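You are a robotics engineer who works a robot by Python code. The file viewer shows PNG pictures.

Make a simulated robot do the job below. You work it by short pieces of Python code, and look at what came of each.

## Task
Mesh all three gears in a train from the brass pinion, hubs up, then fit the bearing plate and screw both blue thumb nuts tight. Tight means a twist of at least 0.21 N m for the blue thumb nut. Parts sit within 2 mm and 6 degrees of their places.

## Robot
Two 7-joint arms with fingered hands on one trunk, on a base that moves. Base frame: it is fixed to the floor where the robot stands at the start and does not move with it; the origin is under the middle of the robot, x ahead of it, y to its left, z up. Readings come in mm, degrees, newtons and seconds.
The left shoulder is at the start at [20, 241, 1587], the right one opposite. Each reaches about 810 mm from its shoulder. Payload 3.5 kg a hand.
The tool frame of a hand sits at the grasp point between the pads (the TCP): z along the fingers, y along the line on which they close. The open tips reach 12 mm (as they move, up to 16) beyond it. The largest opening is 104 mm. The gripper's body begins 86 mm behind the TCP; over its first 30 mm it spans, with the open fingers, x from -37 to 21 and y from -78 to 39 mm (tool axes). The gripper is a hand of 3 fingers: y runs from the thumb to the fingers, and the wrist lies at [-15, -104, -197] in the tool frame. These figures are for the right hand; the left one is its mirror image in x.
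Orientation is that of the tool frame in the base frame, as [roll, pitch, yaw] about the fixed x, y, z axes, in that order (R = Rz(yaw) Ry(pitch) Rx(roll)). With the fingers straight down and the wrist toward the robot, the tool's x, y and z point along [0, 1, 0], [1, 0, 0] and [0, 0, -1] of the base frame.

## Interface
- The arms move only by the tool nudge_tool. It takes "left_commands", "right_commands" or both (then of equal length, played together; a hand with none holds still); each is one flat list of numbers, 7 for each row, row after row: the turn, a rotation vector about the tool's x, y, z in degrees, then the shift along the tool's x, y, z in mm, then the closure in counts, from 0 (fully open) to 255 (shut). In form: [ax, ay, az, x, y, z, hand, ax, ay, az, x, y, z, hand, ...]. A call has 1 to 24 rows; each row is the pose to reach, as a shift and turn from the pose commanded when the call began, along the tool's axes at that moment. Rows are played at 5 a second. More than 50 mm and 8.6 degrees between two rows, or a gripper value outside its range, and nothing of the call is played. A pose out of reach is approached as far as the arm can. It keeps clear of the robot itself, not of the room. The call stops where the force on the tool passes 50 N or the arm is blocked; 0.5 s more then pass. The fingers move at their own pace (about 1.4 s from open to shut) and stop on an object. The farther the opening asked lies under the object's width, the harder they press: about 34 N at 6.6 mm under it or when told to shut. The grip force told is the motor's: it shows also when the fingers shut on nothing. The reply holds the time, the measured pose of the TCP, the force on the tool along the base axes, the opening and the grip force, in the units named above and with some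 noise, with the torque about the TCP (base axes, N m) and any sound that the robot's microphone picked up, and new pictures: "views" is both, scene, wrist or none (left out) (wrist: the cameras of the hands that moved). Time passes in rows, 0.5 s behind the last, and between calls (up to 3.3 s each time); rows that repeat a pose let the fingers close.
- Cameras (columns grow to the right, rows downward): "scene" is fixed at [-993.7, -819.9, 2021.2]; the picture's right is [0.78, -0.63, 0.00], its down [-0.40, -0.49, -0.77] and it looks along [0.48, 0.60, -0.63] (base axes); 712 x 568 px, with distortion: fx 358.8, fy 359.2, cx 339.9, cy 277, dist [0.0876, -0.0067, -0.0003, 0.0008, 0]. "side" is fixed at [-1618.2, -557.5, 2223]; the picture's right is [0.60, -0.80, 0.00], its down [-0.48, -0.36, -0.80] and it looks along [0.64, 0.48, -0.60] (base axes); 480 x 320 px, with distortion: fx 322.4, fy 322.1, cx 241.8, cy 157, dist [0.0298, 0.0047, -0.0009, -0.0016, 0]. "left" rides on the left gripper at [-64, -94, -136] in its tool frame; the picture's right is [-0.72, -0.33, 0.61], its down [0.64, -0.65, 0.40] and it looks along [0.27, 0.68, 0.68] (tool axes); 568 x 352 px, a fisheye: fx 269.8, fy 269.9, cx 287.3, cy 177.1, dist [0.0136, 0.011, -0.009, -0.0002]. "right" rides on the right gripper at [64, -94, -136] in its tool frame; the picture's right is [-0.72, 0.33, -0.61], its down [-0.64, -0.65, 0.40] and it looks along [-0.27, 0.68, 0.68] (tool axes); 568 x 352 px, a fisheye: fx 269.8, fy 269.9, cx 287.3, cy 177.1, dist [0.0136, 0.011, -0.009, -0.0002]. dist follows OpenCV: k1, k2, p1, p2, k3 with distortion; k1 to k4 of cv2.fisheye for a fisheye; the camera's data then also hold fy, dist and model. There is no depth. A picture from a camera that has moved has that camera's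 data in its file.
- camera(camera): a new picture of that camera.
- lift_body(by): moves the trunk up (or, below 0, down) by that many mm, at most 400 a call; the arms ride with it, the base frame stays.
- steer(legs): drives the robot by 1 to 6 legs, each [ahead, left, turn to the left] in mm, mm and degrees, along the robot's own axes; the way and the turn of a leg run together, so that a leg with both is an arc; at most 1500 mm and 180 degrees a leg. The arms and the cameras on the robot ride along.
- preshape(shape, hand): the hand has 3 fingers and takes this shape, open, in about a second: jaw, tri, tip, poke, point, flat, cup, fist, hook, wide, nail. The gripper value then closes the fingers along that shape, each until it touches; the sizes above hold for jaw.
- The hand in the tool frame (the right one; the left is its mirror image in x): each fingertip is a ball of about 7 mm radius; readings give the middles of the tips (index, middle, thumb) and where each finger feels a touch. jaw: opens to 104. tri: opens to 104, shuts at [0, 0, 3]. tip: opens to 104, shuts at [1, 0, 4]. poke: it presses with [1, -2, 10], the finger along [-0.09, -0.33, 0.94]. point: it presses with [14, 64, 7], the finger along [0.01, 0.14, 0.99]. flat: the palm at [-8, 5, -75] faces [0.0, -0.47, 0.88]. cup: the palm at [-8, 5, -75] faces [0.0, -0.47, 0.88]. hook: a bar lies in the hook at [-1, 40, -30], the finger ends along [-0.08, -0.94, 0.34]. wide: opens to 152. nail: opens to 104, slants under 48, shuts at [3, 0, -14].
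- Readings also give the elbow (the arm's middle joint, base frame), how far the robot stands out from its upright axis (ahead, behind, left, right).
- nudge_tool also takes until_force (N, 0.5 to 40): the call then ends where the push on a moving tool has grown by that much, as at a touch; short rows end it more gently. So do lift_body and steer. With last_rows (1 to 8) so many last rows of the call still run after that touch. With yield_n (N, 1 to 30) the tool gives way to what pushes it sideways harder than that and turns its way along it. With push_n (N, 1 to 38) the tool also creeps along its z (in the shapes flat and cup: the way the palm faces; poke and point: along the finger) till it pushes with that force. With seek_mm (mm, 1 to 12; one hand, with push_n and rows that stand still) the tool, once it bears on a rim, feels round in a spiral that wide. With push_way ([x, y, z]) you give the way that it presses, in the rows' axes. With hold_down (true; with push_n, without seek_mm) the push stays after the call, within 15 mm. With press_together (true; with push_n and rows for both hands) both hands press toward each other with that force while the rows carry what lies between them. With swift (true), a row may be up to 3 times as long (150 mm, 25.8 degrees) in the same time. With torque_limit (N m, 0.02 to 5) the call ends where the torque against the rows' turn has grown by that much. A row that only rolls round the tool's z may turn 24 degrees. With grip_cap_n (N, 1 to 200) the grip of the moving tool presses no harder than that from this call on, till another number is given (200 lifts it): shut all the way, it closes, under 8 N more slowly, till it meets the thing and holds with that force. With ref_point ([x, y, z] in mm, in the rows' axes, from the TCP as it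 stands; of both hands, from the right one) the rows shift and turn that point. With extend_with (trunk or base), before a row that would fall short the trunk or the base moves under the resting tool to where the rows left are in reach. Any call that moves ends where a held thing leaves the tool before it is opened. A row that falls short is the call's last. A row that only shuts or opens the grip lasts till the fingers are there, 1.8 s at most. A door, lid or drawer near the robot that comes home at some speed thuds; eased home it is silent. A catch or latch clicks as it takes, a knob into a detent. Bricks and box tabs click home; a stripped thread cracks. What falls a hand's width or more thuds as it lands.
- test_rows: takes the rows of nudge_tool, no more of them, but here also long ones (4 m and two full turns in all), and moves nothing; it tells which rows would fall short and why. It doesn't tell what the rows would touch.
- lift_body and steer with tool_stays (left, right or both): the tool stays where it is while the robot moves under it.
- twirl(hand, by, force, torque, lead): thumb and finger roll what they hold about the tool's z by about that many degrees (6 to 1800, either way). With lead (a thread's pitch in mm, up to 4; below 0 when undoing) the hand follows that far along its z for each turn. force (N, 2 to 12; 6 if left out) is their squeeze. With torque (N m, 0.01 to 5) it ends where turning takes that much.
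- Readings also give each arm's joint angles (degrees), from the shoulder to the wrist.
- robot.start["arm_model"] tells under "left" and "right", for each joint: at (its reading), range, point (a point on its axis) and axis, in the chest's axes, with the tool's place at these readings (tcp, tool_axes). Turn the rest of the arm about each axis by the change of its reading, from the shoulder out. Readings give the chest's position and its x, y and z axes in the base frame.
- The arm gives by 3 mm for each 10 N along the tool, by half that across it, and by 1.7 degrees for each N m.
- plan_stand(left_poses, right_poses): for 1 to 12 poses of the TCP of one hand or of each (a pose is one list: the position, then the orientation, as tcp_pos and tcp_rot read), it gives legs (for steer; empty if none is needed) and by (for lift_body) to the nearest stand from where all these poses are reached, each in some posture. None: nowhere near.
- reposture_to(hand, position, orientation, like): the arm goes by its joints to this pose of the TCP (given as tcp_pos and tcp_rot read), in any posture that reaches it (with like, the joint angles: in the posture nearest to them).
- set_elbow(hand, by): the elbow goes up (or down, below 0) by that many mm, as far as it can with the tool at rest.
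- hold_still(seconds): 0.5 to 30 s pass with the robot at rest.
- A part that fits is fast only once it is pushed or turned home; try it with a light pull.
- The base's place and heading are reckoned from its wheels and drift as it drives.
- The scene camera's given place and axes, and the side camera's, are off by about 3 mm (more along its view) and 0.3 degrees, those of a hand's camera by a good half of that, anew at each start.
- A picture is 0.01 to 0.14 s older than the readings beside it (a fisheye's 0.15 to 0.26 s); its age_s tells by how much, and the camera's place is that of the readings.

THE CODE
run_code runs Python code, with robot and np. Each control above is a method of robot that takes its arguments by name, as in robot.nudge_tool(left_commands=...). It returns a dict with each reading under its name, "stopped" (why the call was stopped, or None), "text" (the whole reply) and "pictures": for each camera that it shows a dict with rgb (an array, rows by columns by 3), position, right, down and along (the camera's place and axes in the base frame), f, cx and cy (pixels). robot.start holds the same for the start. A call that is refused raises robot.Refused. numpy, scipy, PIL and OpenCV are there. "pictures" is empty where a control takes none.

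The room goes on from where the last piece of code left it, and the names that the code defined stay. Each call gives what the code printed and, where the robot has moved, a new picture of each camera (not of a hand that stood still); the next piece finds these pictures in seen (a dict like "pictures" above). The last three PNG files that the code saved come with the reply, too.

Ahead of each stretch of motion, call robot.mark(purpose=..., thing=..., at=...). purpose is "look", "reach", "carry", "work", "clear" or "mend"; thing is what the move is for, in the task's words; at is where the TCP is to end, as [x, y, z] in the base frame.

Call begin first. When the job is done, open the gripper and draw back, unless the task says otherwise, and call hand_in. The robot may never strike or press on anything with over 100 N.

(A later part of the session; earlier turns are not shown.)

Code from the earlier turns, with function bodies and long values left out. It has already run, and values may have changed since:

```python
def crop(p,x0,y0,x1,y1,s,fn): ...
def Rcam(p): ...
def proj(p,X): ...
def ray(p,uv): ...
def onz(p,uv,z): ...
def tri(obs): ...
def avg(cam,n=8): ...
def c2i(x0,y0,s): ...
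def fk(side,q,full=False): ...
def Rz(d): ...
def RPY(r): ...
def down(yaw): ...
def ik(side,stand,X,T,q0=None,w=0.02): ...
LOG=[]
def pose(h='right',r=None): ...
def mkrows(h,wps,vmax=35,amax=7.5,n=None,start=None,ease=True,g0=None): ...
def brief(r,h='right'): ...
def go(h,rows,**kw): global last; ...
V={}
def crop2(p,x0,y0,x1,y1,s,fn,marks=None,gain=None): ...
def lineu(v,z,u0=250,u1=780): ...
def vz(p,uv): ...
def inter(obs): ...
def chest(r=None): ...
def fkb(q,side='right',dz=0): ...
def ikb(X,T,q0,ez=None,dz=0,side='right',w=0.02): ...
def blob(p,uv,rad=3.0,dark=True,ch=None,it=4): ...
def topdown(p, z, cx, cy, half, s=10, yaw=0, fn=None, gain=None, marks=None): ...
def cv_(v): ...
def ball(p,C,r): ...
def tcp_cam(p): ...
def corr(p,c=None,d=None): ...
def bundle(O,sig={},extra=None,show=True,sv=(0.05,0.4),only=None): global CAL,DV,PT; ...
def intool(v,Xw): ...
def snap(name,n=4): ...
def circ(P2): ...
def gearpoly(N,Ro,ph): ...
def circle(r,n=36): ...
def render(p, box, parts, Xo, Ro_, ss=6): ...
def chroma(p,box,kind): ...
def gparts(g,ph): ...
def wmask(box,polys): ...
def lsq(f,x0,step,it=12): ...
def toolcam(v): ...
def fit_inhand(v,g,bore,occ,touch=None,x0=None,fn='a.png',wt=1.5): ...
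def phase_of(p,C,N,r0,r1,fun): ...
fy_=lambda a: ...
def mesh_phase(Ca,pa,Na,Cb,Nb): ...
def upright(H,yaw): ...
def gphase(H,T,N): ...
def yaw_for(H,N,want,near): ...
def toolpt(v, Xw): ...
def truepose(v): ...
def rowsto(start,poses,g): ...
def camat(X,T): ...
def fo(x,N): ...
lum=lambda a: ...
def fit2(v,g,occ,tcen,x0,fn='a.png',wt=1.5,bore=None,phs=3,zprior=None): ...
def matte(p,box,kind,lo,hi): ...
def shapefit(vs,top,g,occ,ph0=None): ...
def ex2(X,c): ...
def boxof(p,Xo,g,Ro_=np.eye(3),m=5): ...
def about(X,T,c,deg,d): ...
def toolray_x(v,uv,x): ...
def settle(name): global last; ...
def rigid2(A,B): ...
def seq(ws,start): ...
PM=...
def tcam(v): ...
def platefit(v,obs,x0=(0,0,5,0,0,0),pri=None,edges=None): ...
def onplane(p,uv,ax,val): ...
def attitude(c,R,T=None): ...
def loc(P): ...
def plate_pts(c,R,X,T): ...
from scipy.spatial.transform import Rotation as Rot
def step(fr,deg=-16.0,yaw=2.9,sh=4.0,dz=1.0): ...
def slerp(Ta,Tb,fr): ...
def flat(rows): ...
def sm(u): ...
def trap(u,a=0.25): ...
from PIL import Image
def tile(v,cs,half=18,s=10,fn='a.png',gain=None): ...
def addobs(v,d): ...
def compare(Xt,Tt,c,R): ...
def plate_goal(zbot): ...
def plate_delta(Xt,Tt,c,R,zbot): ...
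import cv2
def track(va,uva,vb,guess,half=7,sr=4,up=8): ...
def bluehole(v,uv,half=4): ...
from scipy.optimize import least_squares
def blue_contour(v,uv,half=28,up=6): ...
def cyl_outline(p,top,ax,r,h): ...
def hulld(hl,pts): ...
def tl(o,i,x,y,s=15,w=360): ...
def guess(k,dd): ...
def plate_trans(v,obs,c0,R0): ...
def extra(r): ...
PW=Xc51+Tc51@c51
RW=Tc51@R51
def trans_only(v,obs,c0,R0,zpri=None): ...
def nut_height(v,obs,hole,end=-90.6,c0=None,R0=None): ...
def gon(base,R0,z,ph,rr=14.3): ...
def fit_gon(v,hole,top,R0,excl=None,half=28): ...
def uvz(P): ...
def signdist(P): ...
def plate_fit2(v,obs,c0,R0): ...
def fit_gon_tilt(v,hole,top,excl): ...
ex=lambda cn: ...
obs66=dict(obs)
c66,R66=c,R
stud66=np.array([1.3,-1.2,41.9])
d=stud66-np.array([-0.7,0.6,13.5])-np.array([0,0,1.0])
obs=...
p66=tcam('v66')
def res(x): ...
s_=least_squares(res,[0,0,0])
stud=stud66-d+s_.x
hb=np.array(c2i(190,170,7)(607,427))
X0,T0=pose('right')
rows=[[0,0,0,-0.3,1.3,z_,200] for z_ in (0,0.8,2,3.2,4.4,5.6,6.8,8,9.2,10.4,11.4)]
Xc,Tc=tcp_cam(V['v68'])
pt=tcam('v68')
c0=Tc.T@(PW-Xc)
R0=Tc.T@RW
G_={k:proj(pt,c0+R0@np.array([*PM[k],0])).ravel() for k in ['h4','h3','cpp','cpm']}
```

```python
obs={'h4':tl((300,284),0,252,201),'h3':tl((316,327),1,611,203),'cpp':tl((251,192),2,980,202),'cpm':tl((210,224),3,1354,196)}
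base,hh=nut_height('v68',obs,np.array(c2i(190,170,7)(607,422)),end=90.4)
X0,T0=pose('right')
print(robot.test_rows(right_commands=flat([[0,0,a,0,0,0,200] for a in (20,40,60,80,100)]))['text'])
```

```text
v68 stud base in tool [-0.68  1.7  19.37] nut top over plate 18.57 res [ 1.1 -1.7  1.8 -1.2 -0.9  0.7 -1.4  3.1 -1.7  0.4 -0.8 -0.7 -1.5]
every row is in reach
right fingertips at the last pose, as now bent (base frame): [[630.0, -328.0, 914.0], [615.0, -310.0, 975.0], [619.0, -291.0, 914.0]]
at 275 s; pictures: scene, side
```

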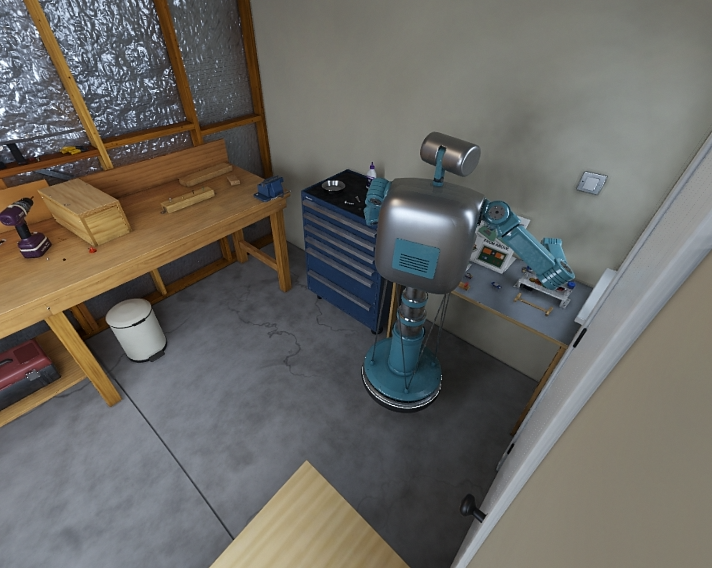

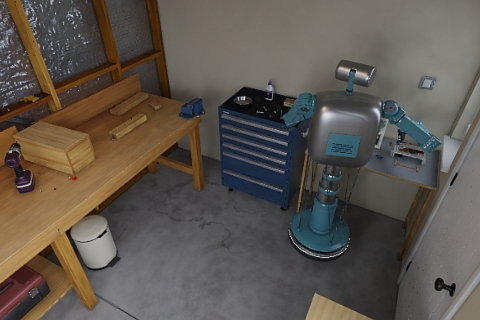

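```python
X0,T0=pose('right')
robot.mark(purpose='work',thing='blue thumb nut',at=[float(v) for v in X0+T0@np.array([0,0,5])])
last=robot.twirl(hand='right',by=1150,force=6,torque=0.29,lead=1.45); LOG.append(last); brief(last,'right'); extra(last)
snap('v69')
crop2(V['v69'],190,170,350,352,6,'a.png',gain=(0,190))
```

```text
stopped: it turns too hard, or the strokes slip, at about 0.24 N m | t 370.6
  tcp_pos [637.3, -318.3, 915.4];  tcp_rot [179.6, 0.6, 137.9];  contact_force [-0.4, 0.6, -0.4];  moment [0.03, -0.01, 0.0];  opening 45.0;  finger_force 0.1;  fingertips [[0.0, 30.4, 4.6], [-8.5, -3.6, -47.2], [0.0, -30.3, 2.7]];  joint angles [-39.0, 65.5, 22.5, 103.4, 84.0, -38.6, -29.5];  elbow [329.0, -511.6, 1203.3];
  > fingers rolled: 1134.0
  > strokes: 27
  > stopped: it turns too hard, or the strokes slip, at about 0.24 N m
['fingers rolled: 1134.0', 'strokes: 27', 'stopped: it turns too hard, or the strokes slip, at about 0.24 N m']
v69 tcp by camera [ 635.8 -318.4  914.7] [179.6    0.61 137.65]
at 371 s; pictures: scene, right, side, a.png
```

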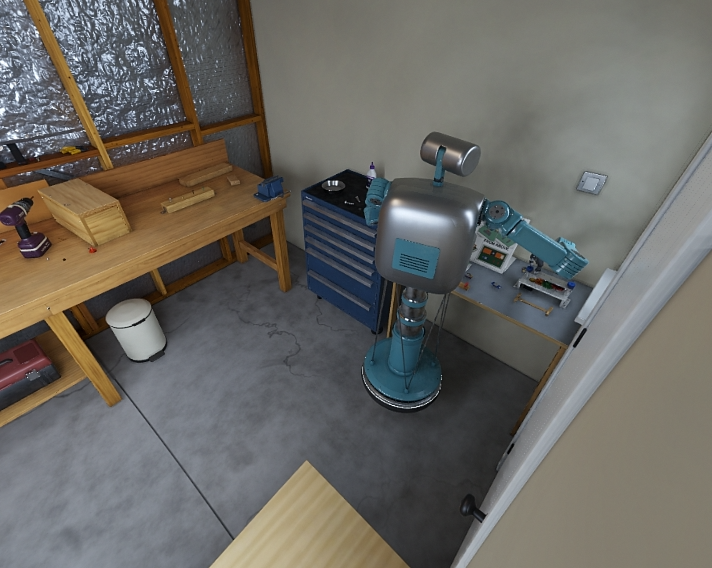

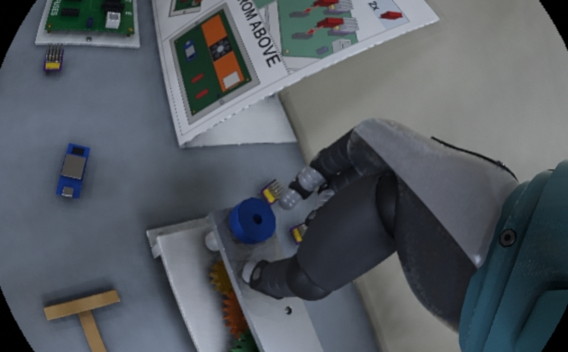

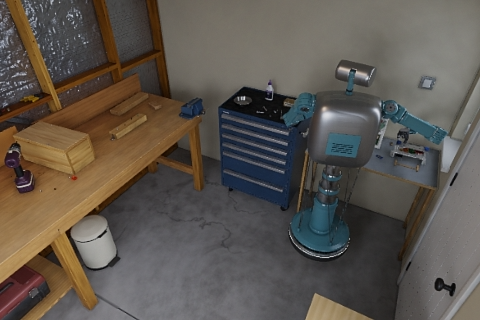

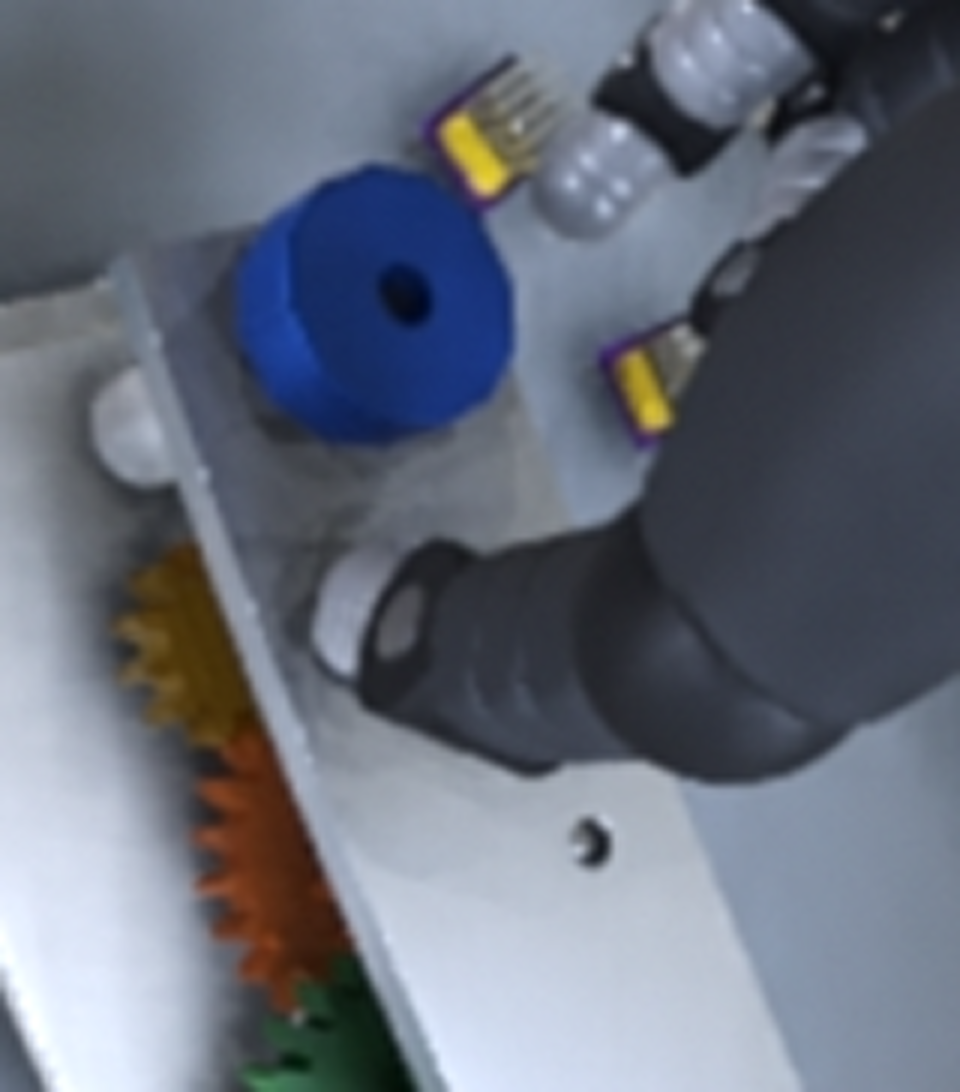

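```python
f=c2i(190,170,6)
Xc,Tc=tcp_cam(V['v69']); pt=tcam('v69'); c0=Tc.T@(PW-Xc); R0=Tc.T@RW
G_={k:proj(pt,c0+R0@np.array([*PM[k],0])).ravel() for k in ['h4','cpm']}
tile('v69',[(G_[k][0],G_[k][1],[G_[k]]) for k in G_],half=12,s=15,gain=(40,210))
hole=np.array(f(405,295))
base,hh=nut_height('v69',{'h4':f(590,843),'cpm':f(130,251)},hole,end=90.4)
x,P=fit_gon('v69',hole,base-R0[:,2]*hh,R0)
crop2(V['v69'],222,190,282,250,12,'b.png',gain=(0,170),marks=list(proj(pt,P)))
print(last['text'].split('right_tcp_pos')[1])
```

```text
0 origin 273 297
1 origin 196 198
v69 stud base in tool [14.18 -0.69 15.47] nut top over plate 13.95 res [ 0.3 -0.7 -0.9 -0.4 -1.   0.1 -0.4  0.5  1. ]
v69 phase 5.6 R 14.38 H 12.31 off [0.59 0.4 ] rms 0.35
: [637.3, -318.3, 915.4]
right_tcp_rot: [179.6, 0.6, 137.9]
right_contact_force: [-0.4, 0.6, -0.4]
right_moment: [0.03, -0.01, 0.0]
right_opening: 45.0
right_finger_force: 0.1
right_shape: tip
right_fingertips: [[0.0, 30.4, 4.6], [-8.5, -3.6, -47.2], [0.0, -30.3, 2.7]]
right_joint angles: [-39.0, 65.5, 22.5, 103.4, 84.0, -38.6, -29.5]
right_elbow: [329.0, -511.6, 1203.3]
trunk travel left (down, up): [-400.0, 354.0]
robot x, y, heading: [123.9, -34.4, 25.5]
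stands out: [428.0, 240.0, 390.0, 599.0]
chest position: [142.4, -24.3, 1306.3]
chest axes: [[0.9011, 0.4293, -0.0613], [-0.4301, 0.9028, 0.0], [0.0554, 0.0264, 0.9981]]
fingers rolled: 1134.0
strokes: 27
stopped: it turns too hard, or the strokes slip, at about 0.24 N m
at 371 s; pictures: a.png, b.png
```

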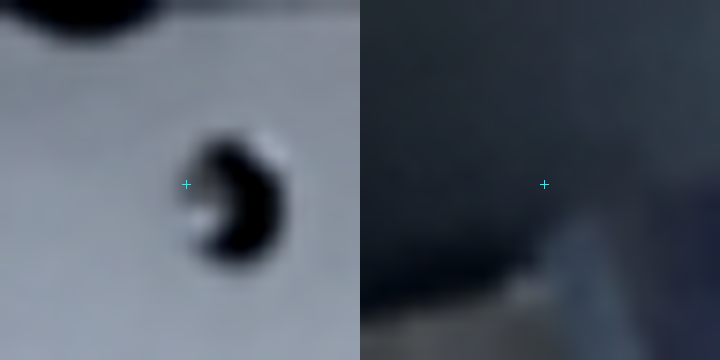

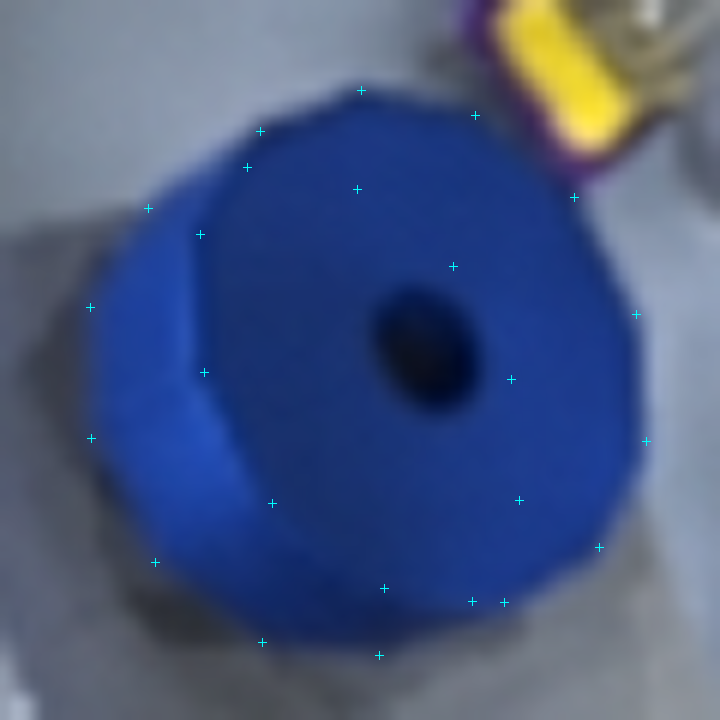

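```python
X0,T0=pose('right')
ax=T0.T@np.array([0,0,-1.]); rv=np.degrees(np.cross([0,0,1.],ax))+[0,0,1.5]
Rr=Rot.from_rotvec(np.radians(rv)).as_matrix()
d=base+np.array([0.3,0.2,0])-Rr@np.array([0.0,0.6,12.8]); print(rv,d)
robot.mark(purpose='reach',thing='blue thumb nut',at=[float(v) for v in X0+T0@d])
rows=[[*(rv*a),*(d*a),g] for a,g in [(0.3,142),(0.75,146),(0.97,152),(1,165),(1,180),(1,205),(1,205)]]
r=go('right',flat(rows),grip_cap_n=13)
snap('v70')
crop2(V['v70'],190,170,350,352,6,'a.png',gain=(0,190))
```

```text
[0.39997482 0.59998903 1.5       ] [14.35838227 -1.0017905   2.66295976]
stopped: None | t 373.2
  tcp_pos [627.4, -310.4, 912.2];  tcp_rot [-179.8, 0.3, 136.0];  contact_force [0.1, -4.5, 3.0];  moment [0.03, 0.02, -0.07];  opening 27.2;  finger_force 13.3;  fingertips [[0.7, 18.8, 2.7], [-8.6, -2.8, -56.3], [0.0, -20.2, 2.1]];  joint angles [-41.5, 65.5, 23.1, 106.9, 79.0, -37.5, -22.3];  elbow [331.0, -510.4, 1204.4];
  > left_mean force: [0.16, 0.26, -0.04]
  > right_mean force: [-0.35, -3.29, 3.09]
  > right_touch: [[3.0, 13.8, 3.8], -, [1.5, -15.3, 4.4]]
  > right joints allow a turn about the tool's z of: [270.0, -170.0]
v70 tcp by camera [ 624.4 -310.9  912.2] [-179.94    0.32  136.12]
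at 373 s; pictures: scene, right, side, a.png
```

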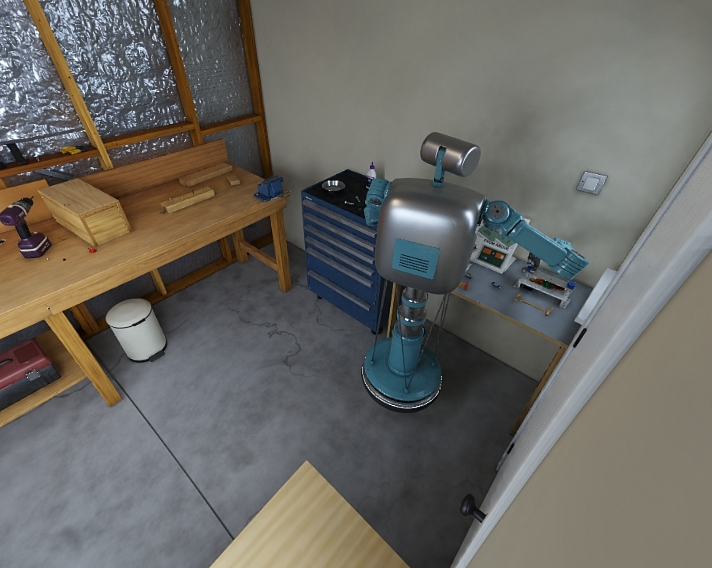

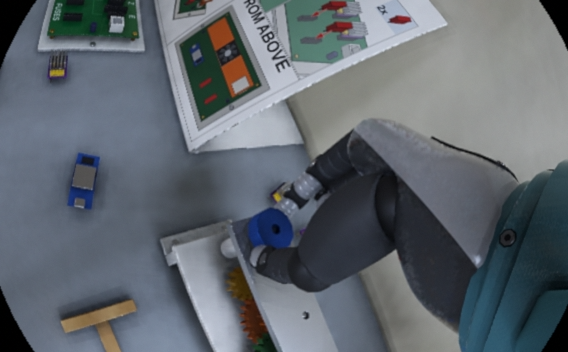

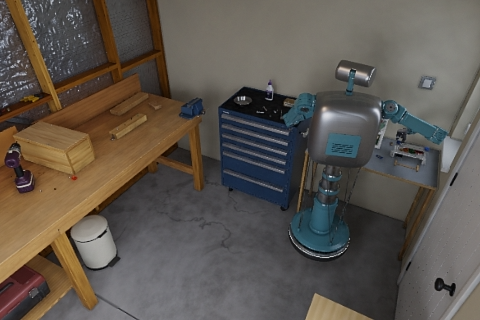

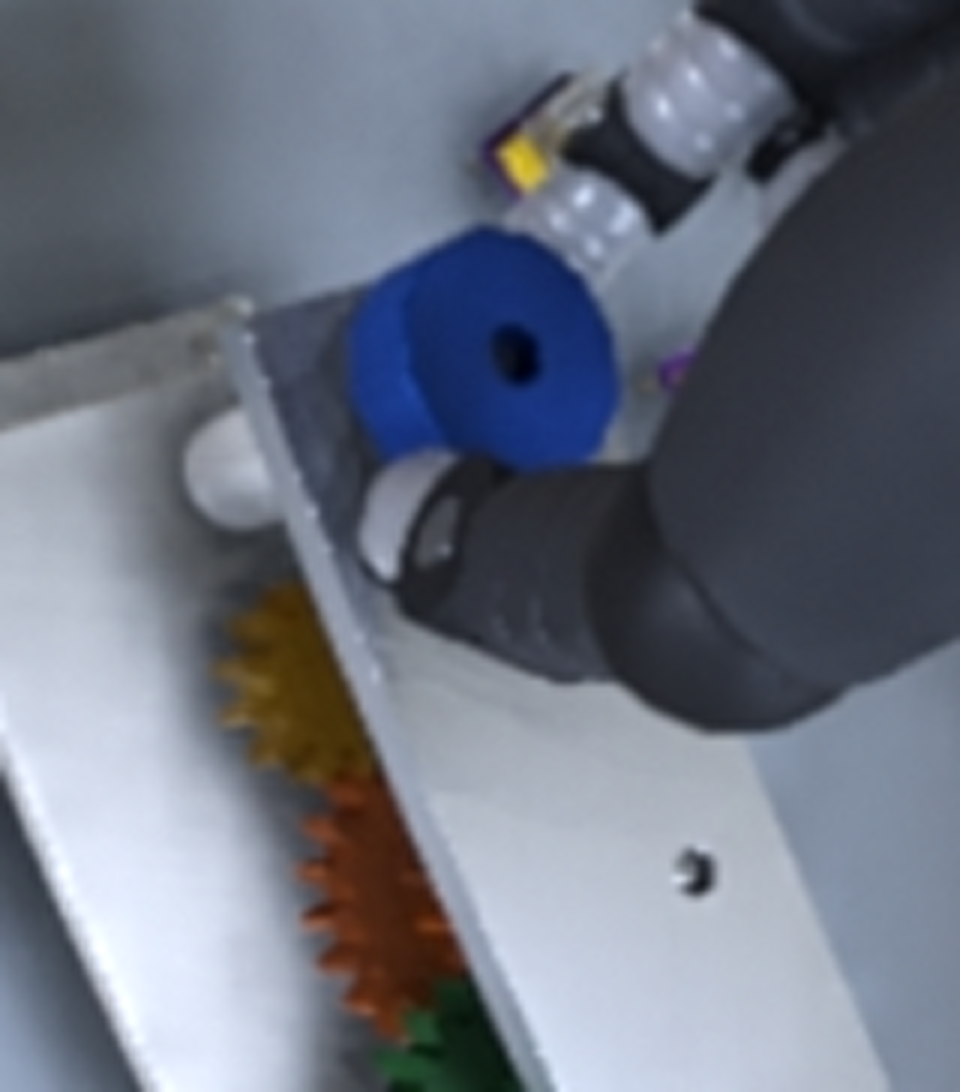

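```python
X0,T0=pose('right')
robot.mark(purpose='work',thing='blue thumb nut',at=[float(v) for v in X0+np.array([0,0,1.8])])
angs=(0,1,3,5.5,8,10,12,14,15.5,17,18.5,20,21.5,23,24.5,26,26)
rows=[[0,0,a,-0.5,-0.7,-1.8,205] for a in angs]
r=go('right',flat(rows),torque_limit=0.33); extra(r)
r2=robot.hold_still(seconds=0.5); print(r2['right_moment'],r2['right_mean force'],r2['right_tcp_pos'],r2['right_fingertips'],r2.get('right_touch')); extra(r2)
last=r2; snap('v71')
crop2(V['v71'],190,170,350,352,6,'a.png',gain=(0,190))
```

```text
stopped: None | t 376.9
  tcp_pos [625.4, -310.5, 913.0];  tcp_rot [-179.7, 0.0, 110.6];  contact_force [-1.8, -1.9, -1.1];  moment [-0.03, 0.01, 0.15];  opening 24.5;  finger_force 13.1;  fingertips [[0.1, 16.3, 2.8], [-7.4, -1.4, -58.4], [0.2, -19.3, 3.2]];  joint angles [-35.8, 53.3, 23.1, 116.5, 44.7, -49.0, 17.9];  elbow [293.2, -495.9, 1152.2];
  > right_touch: [[0.3, 14.2, 3.3], -, [-1.1, -13.8, 3.1]]
  > right joints allow a turn about the tool's z of: [250.0, -190.0]
["right joints allow a turn about the tool's z of: [250.0, -190.0]"]
[-0.04, 0.0, 0.17] [-1.7, -2.99, -1.56] [625.4, -310.5, 913.0] [[0.1, 16.3, 2.8], [-7.4, -1.4, -58.4], [0.2, -19.3, 3.2]] [[0.2, 13.0, 4.1], None, [0.2, -14.1, 3.0]]
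[]
v71 tcp by camera [ 623.1 -310.4  913.3] [-1.7974e+02  1.5000e-01  1.1044e+02]
at 377 s; pictures: scene, right, side, a.png
```

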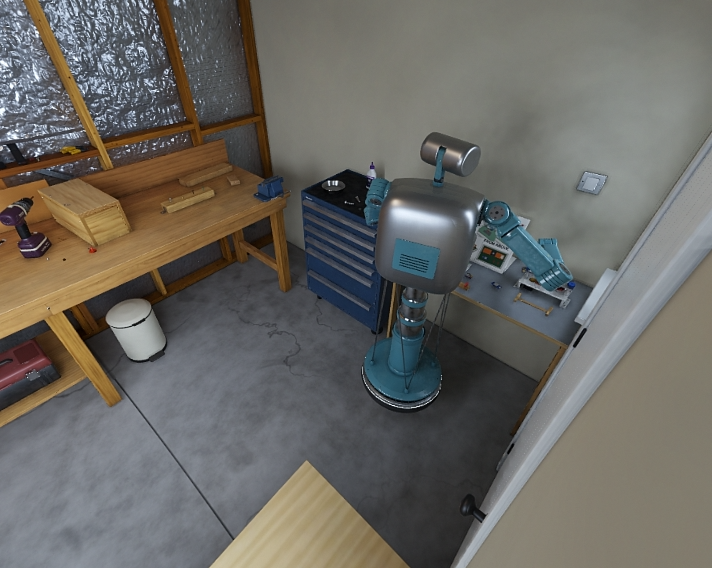

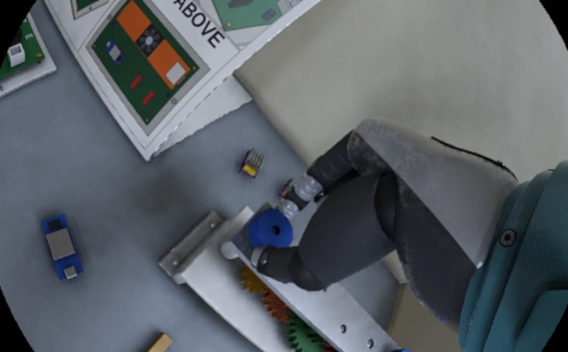

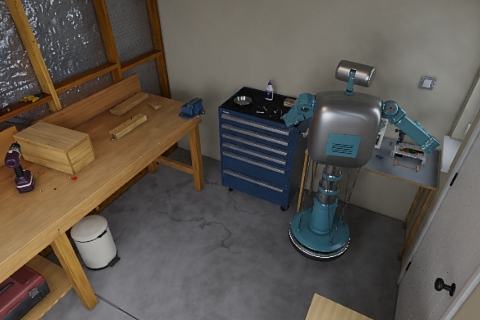

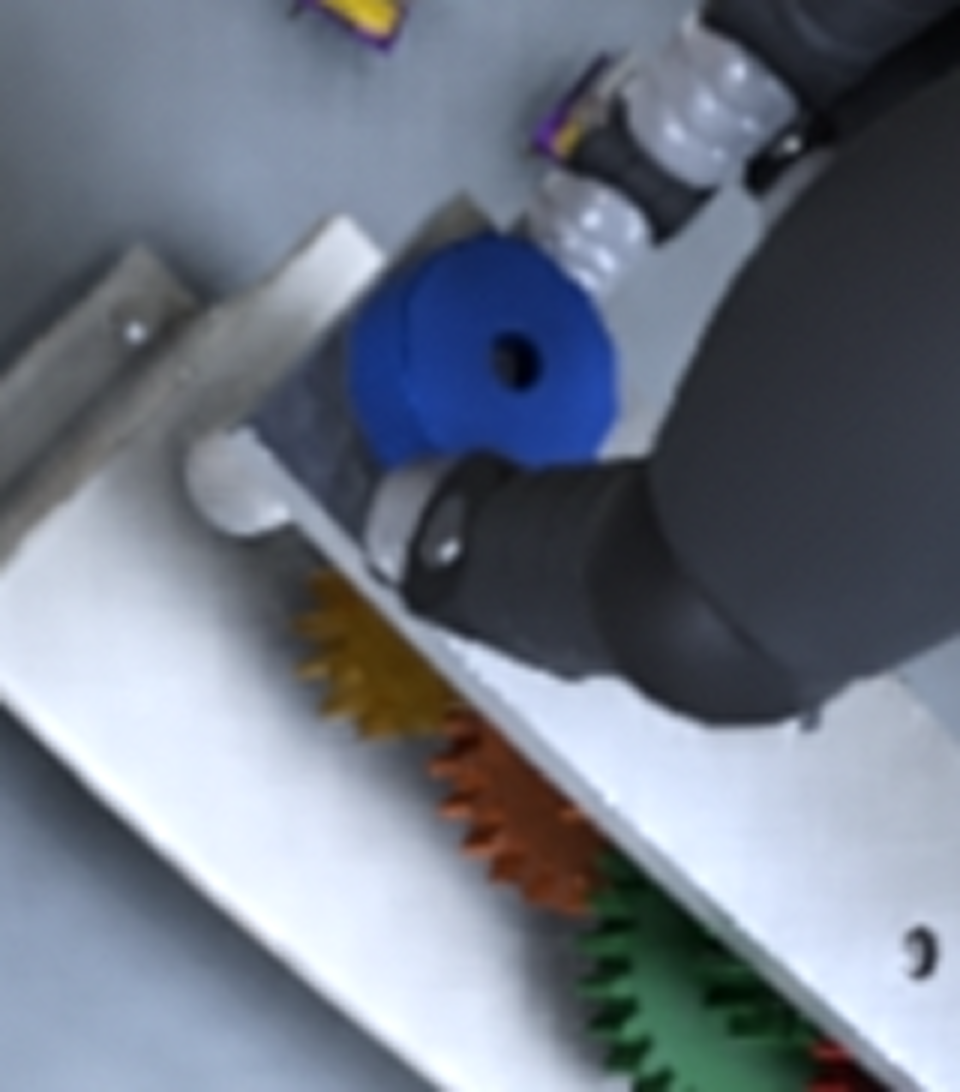

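```python
def rect_top(v,hole,ztop,s=12,half=20):
    p=tcam(v); top=onplane(p,np.array(hole),2,ztop)
    Xc,Tc=tcp_cam(V[v]); R0=Tc.T@RW
    g=(np.arange(2*half*s)+0.5)/s-half
    gx,gy=np.meshgrid(g,g)
    P=top+gx.reshape(-1,1)*R0[:,0]+gy.reshape(-1,1)*R0[:,1]
    U=proj(p,P).astype(np.float32)
    return cv2.remap(V[v]['rgb'],U[:,0].reshape(gx.shape),U[:,1].reshape(gx.shape),cv2.INTER_CUBIC),top,R0
def phase(v,hole,ztop,arc):
    p=tcam(v); top=onplane(p,np.array(hole),2,ztop); Xc,Tc=tcp_cam(V[v]); R0=Tc.T@RW
    I=V[v]['rgb'].astype(np.float32)
    th=np.radians(np.arange(arc[0],arc[1],1.0)); rr=np.arange(11.5,17,0.05)
    # angles here are in the tool frame
    P=top+(rr[None,:,None]*np.stack([np.cos(th),np.sin(th),0*th],1)[:,None,:])
    U=proj(p,P.reshape(-1,3)).astype(np.float32)
    S=cv2.remap(I,U[:,0].reshape(len(th),-1),U[:,1].reshape(len(th),-1),cv2.INTER_CUBIC)
    L=S[...,0]+S[...,1]
    a=L[:,:8].mean(1,keepdims=True); b=L[:,-8:].mean(1,keepdims=True)
    r_=rr[0]+np.clip((b-L)/(b-a),0,1).sum(1)*0.05
    A=np.c_[np.ones_like(th),np.cos(th),np.sin(th),np.cos(2*th),np.sin(2*th),np.cos(12*th),np.sin(12*th)]
    w=np.abs(b-a).ravel()>40
    k=np.linalg.lstsq(A[w],r_[w],rcond=None)[0]
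    ph=np.degrees(np.arctan2(k[6],k[5]))/12
    off=np.degrees(np.arctan2(R0[1,0],R0[0,0]))
    print(v,'amp',round(np.hypot(k[5],k[6]),2),'vertex in tool',round(ph%30,1),'in plate frame',round((ph-off)%30,1),'n',w.sum())
ims=[]
H_={'v69':(c2i(190,170,6)(405,295),1.5),'v70':(c2i(190,170,6)(515,355),-1.5),'v71':(c2i(190,170,6)(516,362),-0.7)}
for v,(h_,z_) in H_.items():
    ims.append(rect_top(v,h_,z_)[0]); phase(v,h_,z_,(125,215)); phase(v,h_,z_,(30,215) if v=='v69' else (118,205))
im=np.hstack(ims).astype(float); Image.fromarray(np.clip(im*1.5,0,255).astype(np.uint8)).save('a.png')
```

```text
v69 amp 0.1 vertex in tool 17.9 in plate frame 9.1 n 90
v69 amp 0.12 vertex in tool 11.8 in plate frame 3.0 n 166
v70 amp 0.29 vertex in tool 12.3 in plate frame 5.0 n 67
v70 amp 0.28 vertex in tool 12.4 in plate frame 5.2 n 74
v71 amp 0.2 vertex in tool 18.7 in plate frame 7.1 n 60
v71 amp 0.24 vertex in tool 19.1 in plate frame 7.5 n 67
at 377 s; pictures: a.png
```

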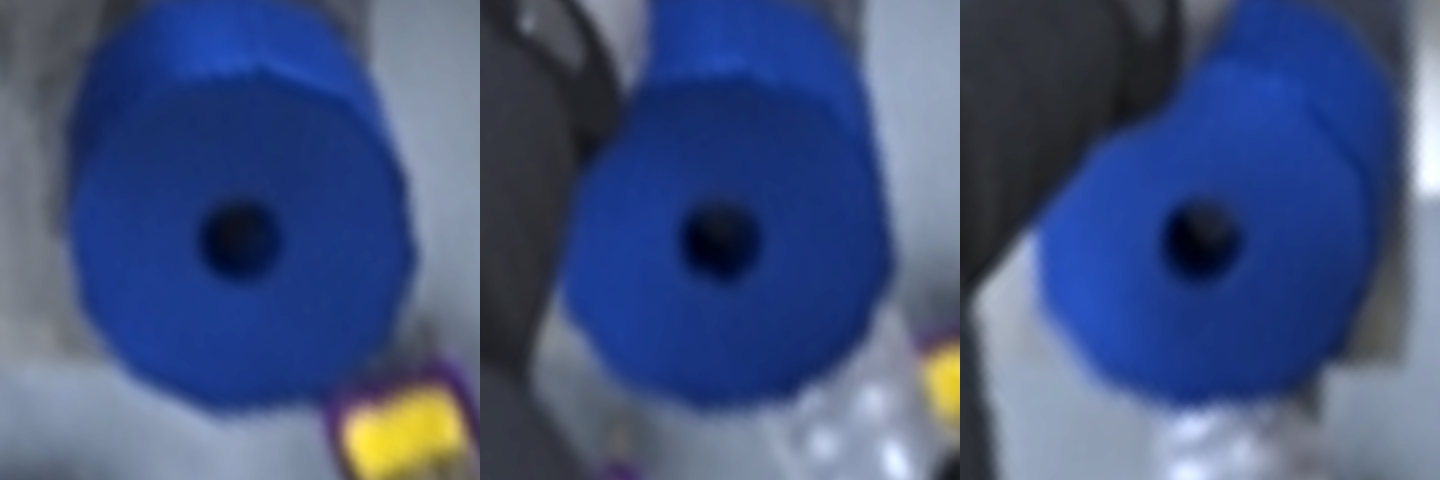

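```python
X0,T0=pose('right')
robot.mark(purpose='work',thing='blue thumb nut',at=[float(v) for v in X0])
rows=[[0,0,a,0,0,0,205] for a in (0.5,2,3.5,5,6.5,8,9.5,11,12,12)]
r=go('right',flat(rows),grip_cap_n=18,torque_limit=0.17); extra(r)
r2=robot.hold_still(seconds=0.5); print(r2['right_moment'],r2['right_mean force'],r2['right_tcp_pos'],r2['right_fingertips'],r2.get('right_touch'),r2['right_finger_force']); extra(r2)
last=r2; snap('v72')
crop2(V['v72'],190,170,350,352,6,'a.png',gain=(0,190))
```

```text
stopped: None | t 381.1
  tcp_pos [625.1, -310.5, 913.5];  tcp_rot [-179.8, 0.3, 98.9];  contact_force [-3.6, -1.9, 0.2];  moment [0.01, 0.03, 0.36];  opening 24.0;  finger_force 17.9;  fingertips [[0.1, 16.3, 2.8], [-7.4, -1.4, -58.4], [-2.3, -18.9, 3.3]];  joint angles [-31.1, 47.3, 21.3, 119.7, 32.6, -57.7, 30.2];  elbow [283.2, -479.8, 1125.4];
  > right_touch: [[-1.8, 12.8, 3.0], -, [-1.0, -13.4, 2.4]]
  > right joints allow a turn about the tool's z of: [240.0, -210.0]
["right joints allow a turn about the tool's z of: [240.0, -210.0]"]
[-0.01, 0.03, 0.3] [-3.61, -1.66, -0.21] [625.1, -310.5, 913.5] [[0.1, 16.3, 2.8], [-7.4, -1.4, -58.4], [-2.3, -18.9, 3.3]] [[-1.2, 13.1, 3.0], None, [-1.7, -14.1, 3.4]] 18.1
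[]
v72 tcp by camera [ 624.2 -310.3  912.5] [-179.86    0.37   98.97]
at 382 s; pictures: scene, right, side, a.png
```

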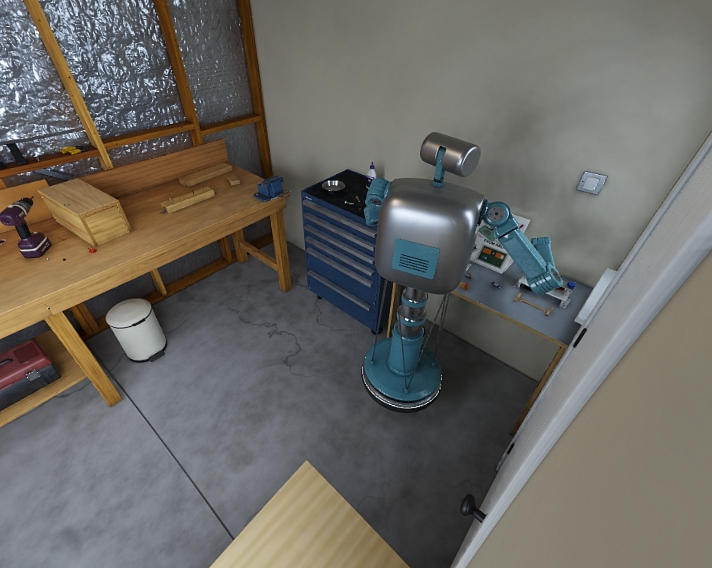

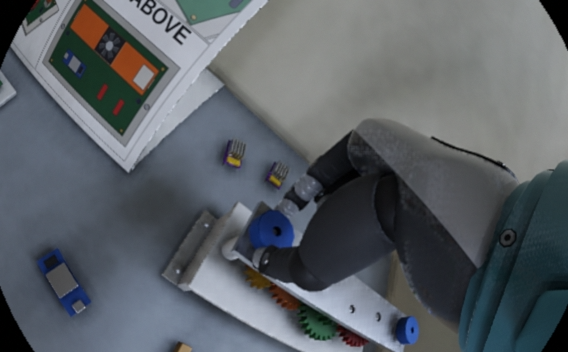

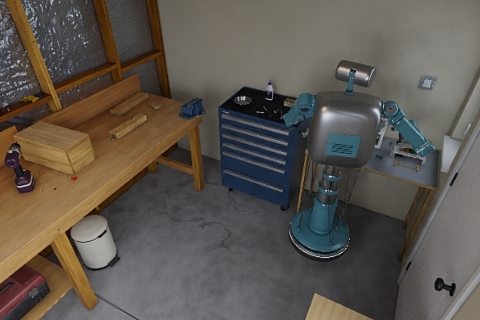

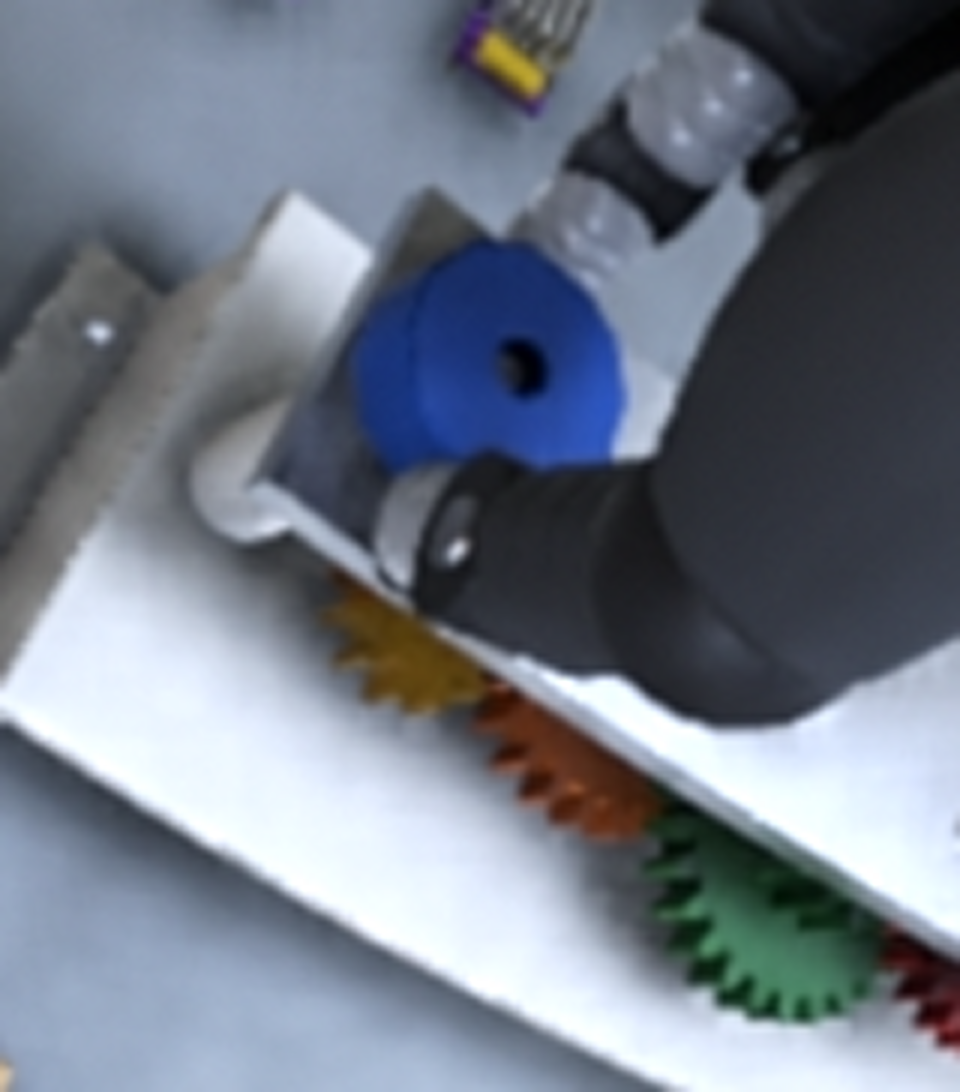

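```python
X0,T0=pose('right')
E=np.array([485.,-365,945])
wps=[(X0+[0,0,30],T0,120),(np.array([575,-328,955.]),T0,70),(E,down(97),0)]
rows=np.array(mkrows('right',wps,vmax=30,start=(X0,T0),g0=135)).reshape(-1,7)
rows=np.vstack([[0,0,0,0,0,0,138],rows])
for r_ in rows: print(np.round(X0+T0@r_[3:6]),round(r_[6]))
tr=robot.test_rows(right_commands=flat(rows))['text']; print(tr)
if 'every row is in reach' in tr:
    robot.mark(purpose='clear',thing='blue thumb nut',at=[float(v) for v in E])
    r=go('right',flat(rows)); extra(r)
    snap('v73')
    crop2(V['v73'],170,20,450,250,5,'a.png',gain=(0,200))
```

```text
[ 625. -310.  914.] 138
[ 625. -310.  928.] 129
[ 625. -311.  944.] 118
[ 606. -317.  952.] 95
[ 577. -327.  955.] 72
[ 554. -336.  955.] 54
[ 531. -345.  954.] 36
[ 508. -355.  951.] 18
[ 492. -362.  947.] 5
[ 485. -365.  945.] 0
every row is in reach
right fingertips at the last pose, as now bent (base frame): [[502.0, -361.0, 942.0], [484.0, -371.0, 1004.0], [466.0, -367.0, 942.0]]
stopped: None | t 385.1
  tcp_pos [484.8, -362.6, 944.4];  tcp_rot [179.8, -0.1, 96.6];  contact_force [-0.1, -0.3, 1.1];  moment [0.02, 0.0, 0.01];  opening 94.7;  finger_force 0.1;  fingertips [[-0.7, 55.0, 2.8], [-9.4, -4.3, -47.7], [-0.7, -59.2, 2.2]];  joint angles [-53.4, 16.2, 47.1, 139.5, 43.1, -58.7, 5.4];  elbow [103.6, -424.2, 1134.2];
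  > right joints allow a turn about the tool's z of: [10.0, -280.0]
["right joints allow a turn about the tool's z of: [10.0, -280.0]"]
v73 tcp by camera [ 484.4 -362.7  944.7] [ 1.7978e+02 -1.6000e-01  9.6620e+01]
at 386 s; pictures: scene, right, side, a.png
```

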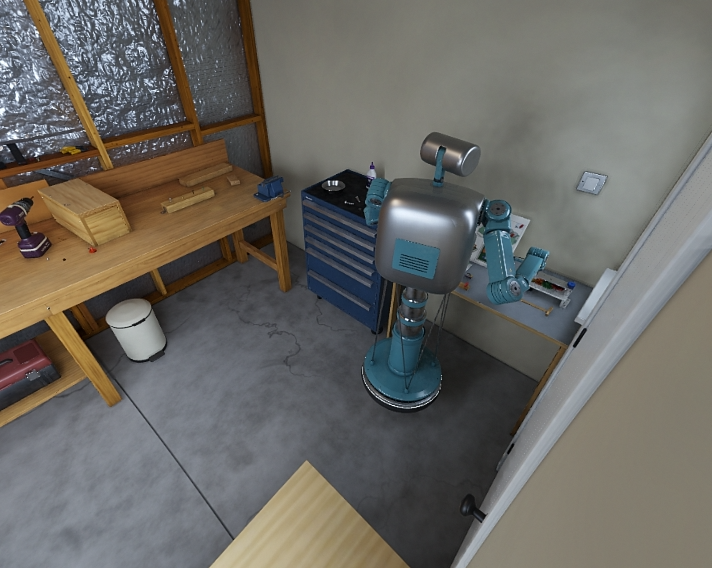

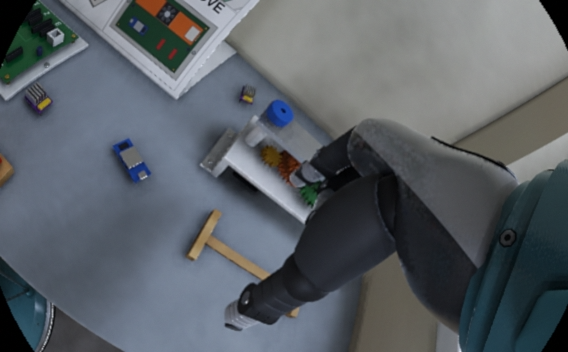

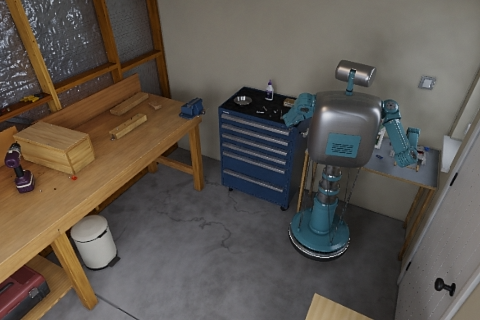

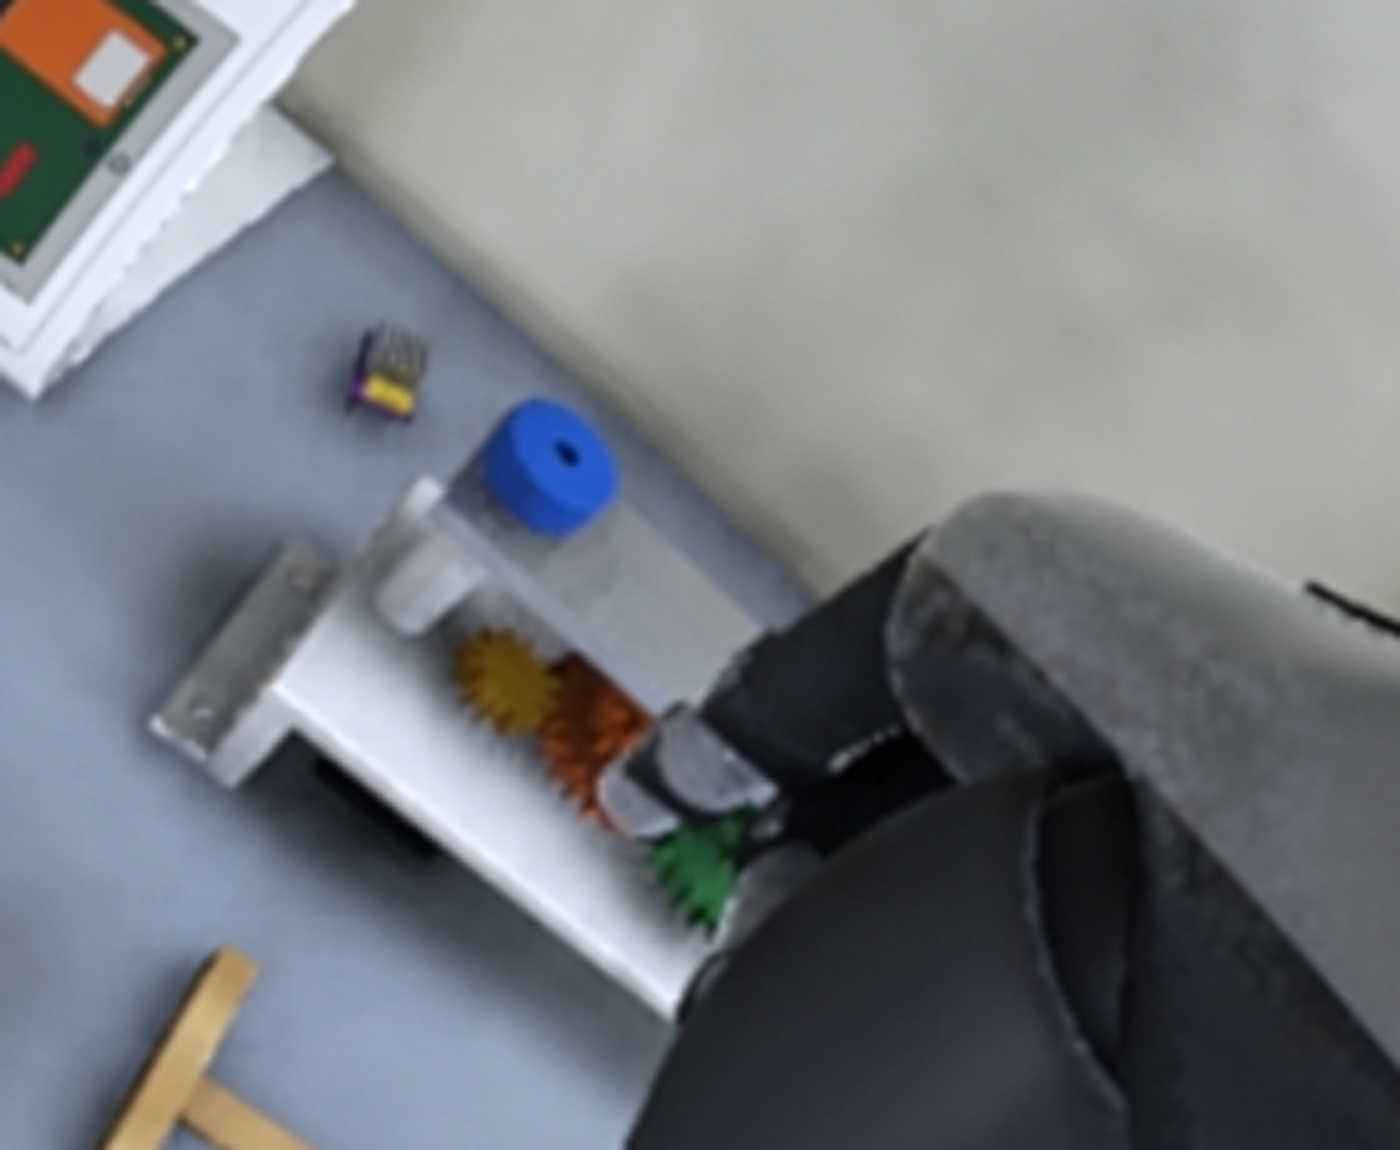

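```python
for r_ in LOG:
    for l in r_['text'].split('\n'):
        if any(w in l.lower() for w in ['sound','heard','thud','crack','click','left the tool']): print(r_.get('time_s'),l)
def avg(cam,n=8): 
    ps=[robot.camera(camera=cam)['pictures'][cam] for _ in range(n)]
    p=dict(ps[0]); p['rgb']=np.mean([q['rgb'] for q in ps],0).astype(np.uint8); return p
now=avg('scene'); st=robot.start['pictures']['scene']
a=Image.fromarray(st['rgb'][200:350,430:630]).resize((800,600),Image.BICUBIC); b=Image.fromarray(now['rgb'][200:350,430:630]).resize((800,600),Image.BICUBIC)
o=Image.new('RGB',(1600,600)); o.paste(a,(0,0)); o.paste(b,(800,0)); o.save('a.png')
crop2(V['v72'],290,270,440,352,9,'b.png',gain=(0,230))
pl=robot.camera(camera='left')['pictures']['left']; crop2(pl,280,0,568,352,3,'c.png')
pc=cv_('v73')
for k in ['drv','sign','pin']: print(k,np.round(proj(pc,PT[k]).ravel(),1))
f=c2i(170,20,5); print(f(390,395),f(35,398),f(510,678))
print('nut A top',onz(pc,f(566,454),913.3),'p1',PT['p1'])
pc=cv_('v72'); print('nut B top predicted px',proj(pc,np.array([*PT['p2'][:2],913.5])))
```

```text
drv [246.7  99.2]
sign [175.2  99.4]
pin [270.2 156. ]
(247.6, 98.6) (176.6, 99.2) (271.6, 155.2)
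nut A top [ 626.83545875 -310.13807608  913.3       ] p1 [ 623.31069475 -309.37784102  910.25740324]
nut B top predicted px [[410.50341422 329.834946  ]]
at 389 s; pictures: a.png, b.png, c.png
```

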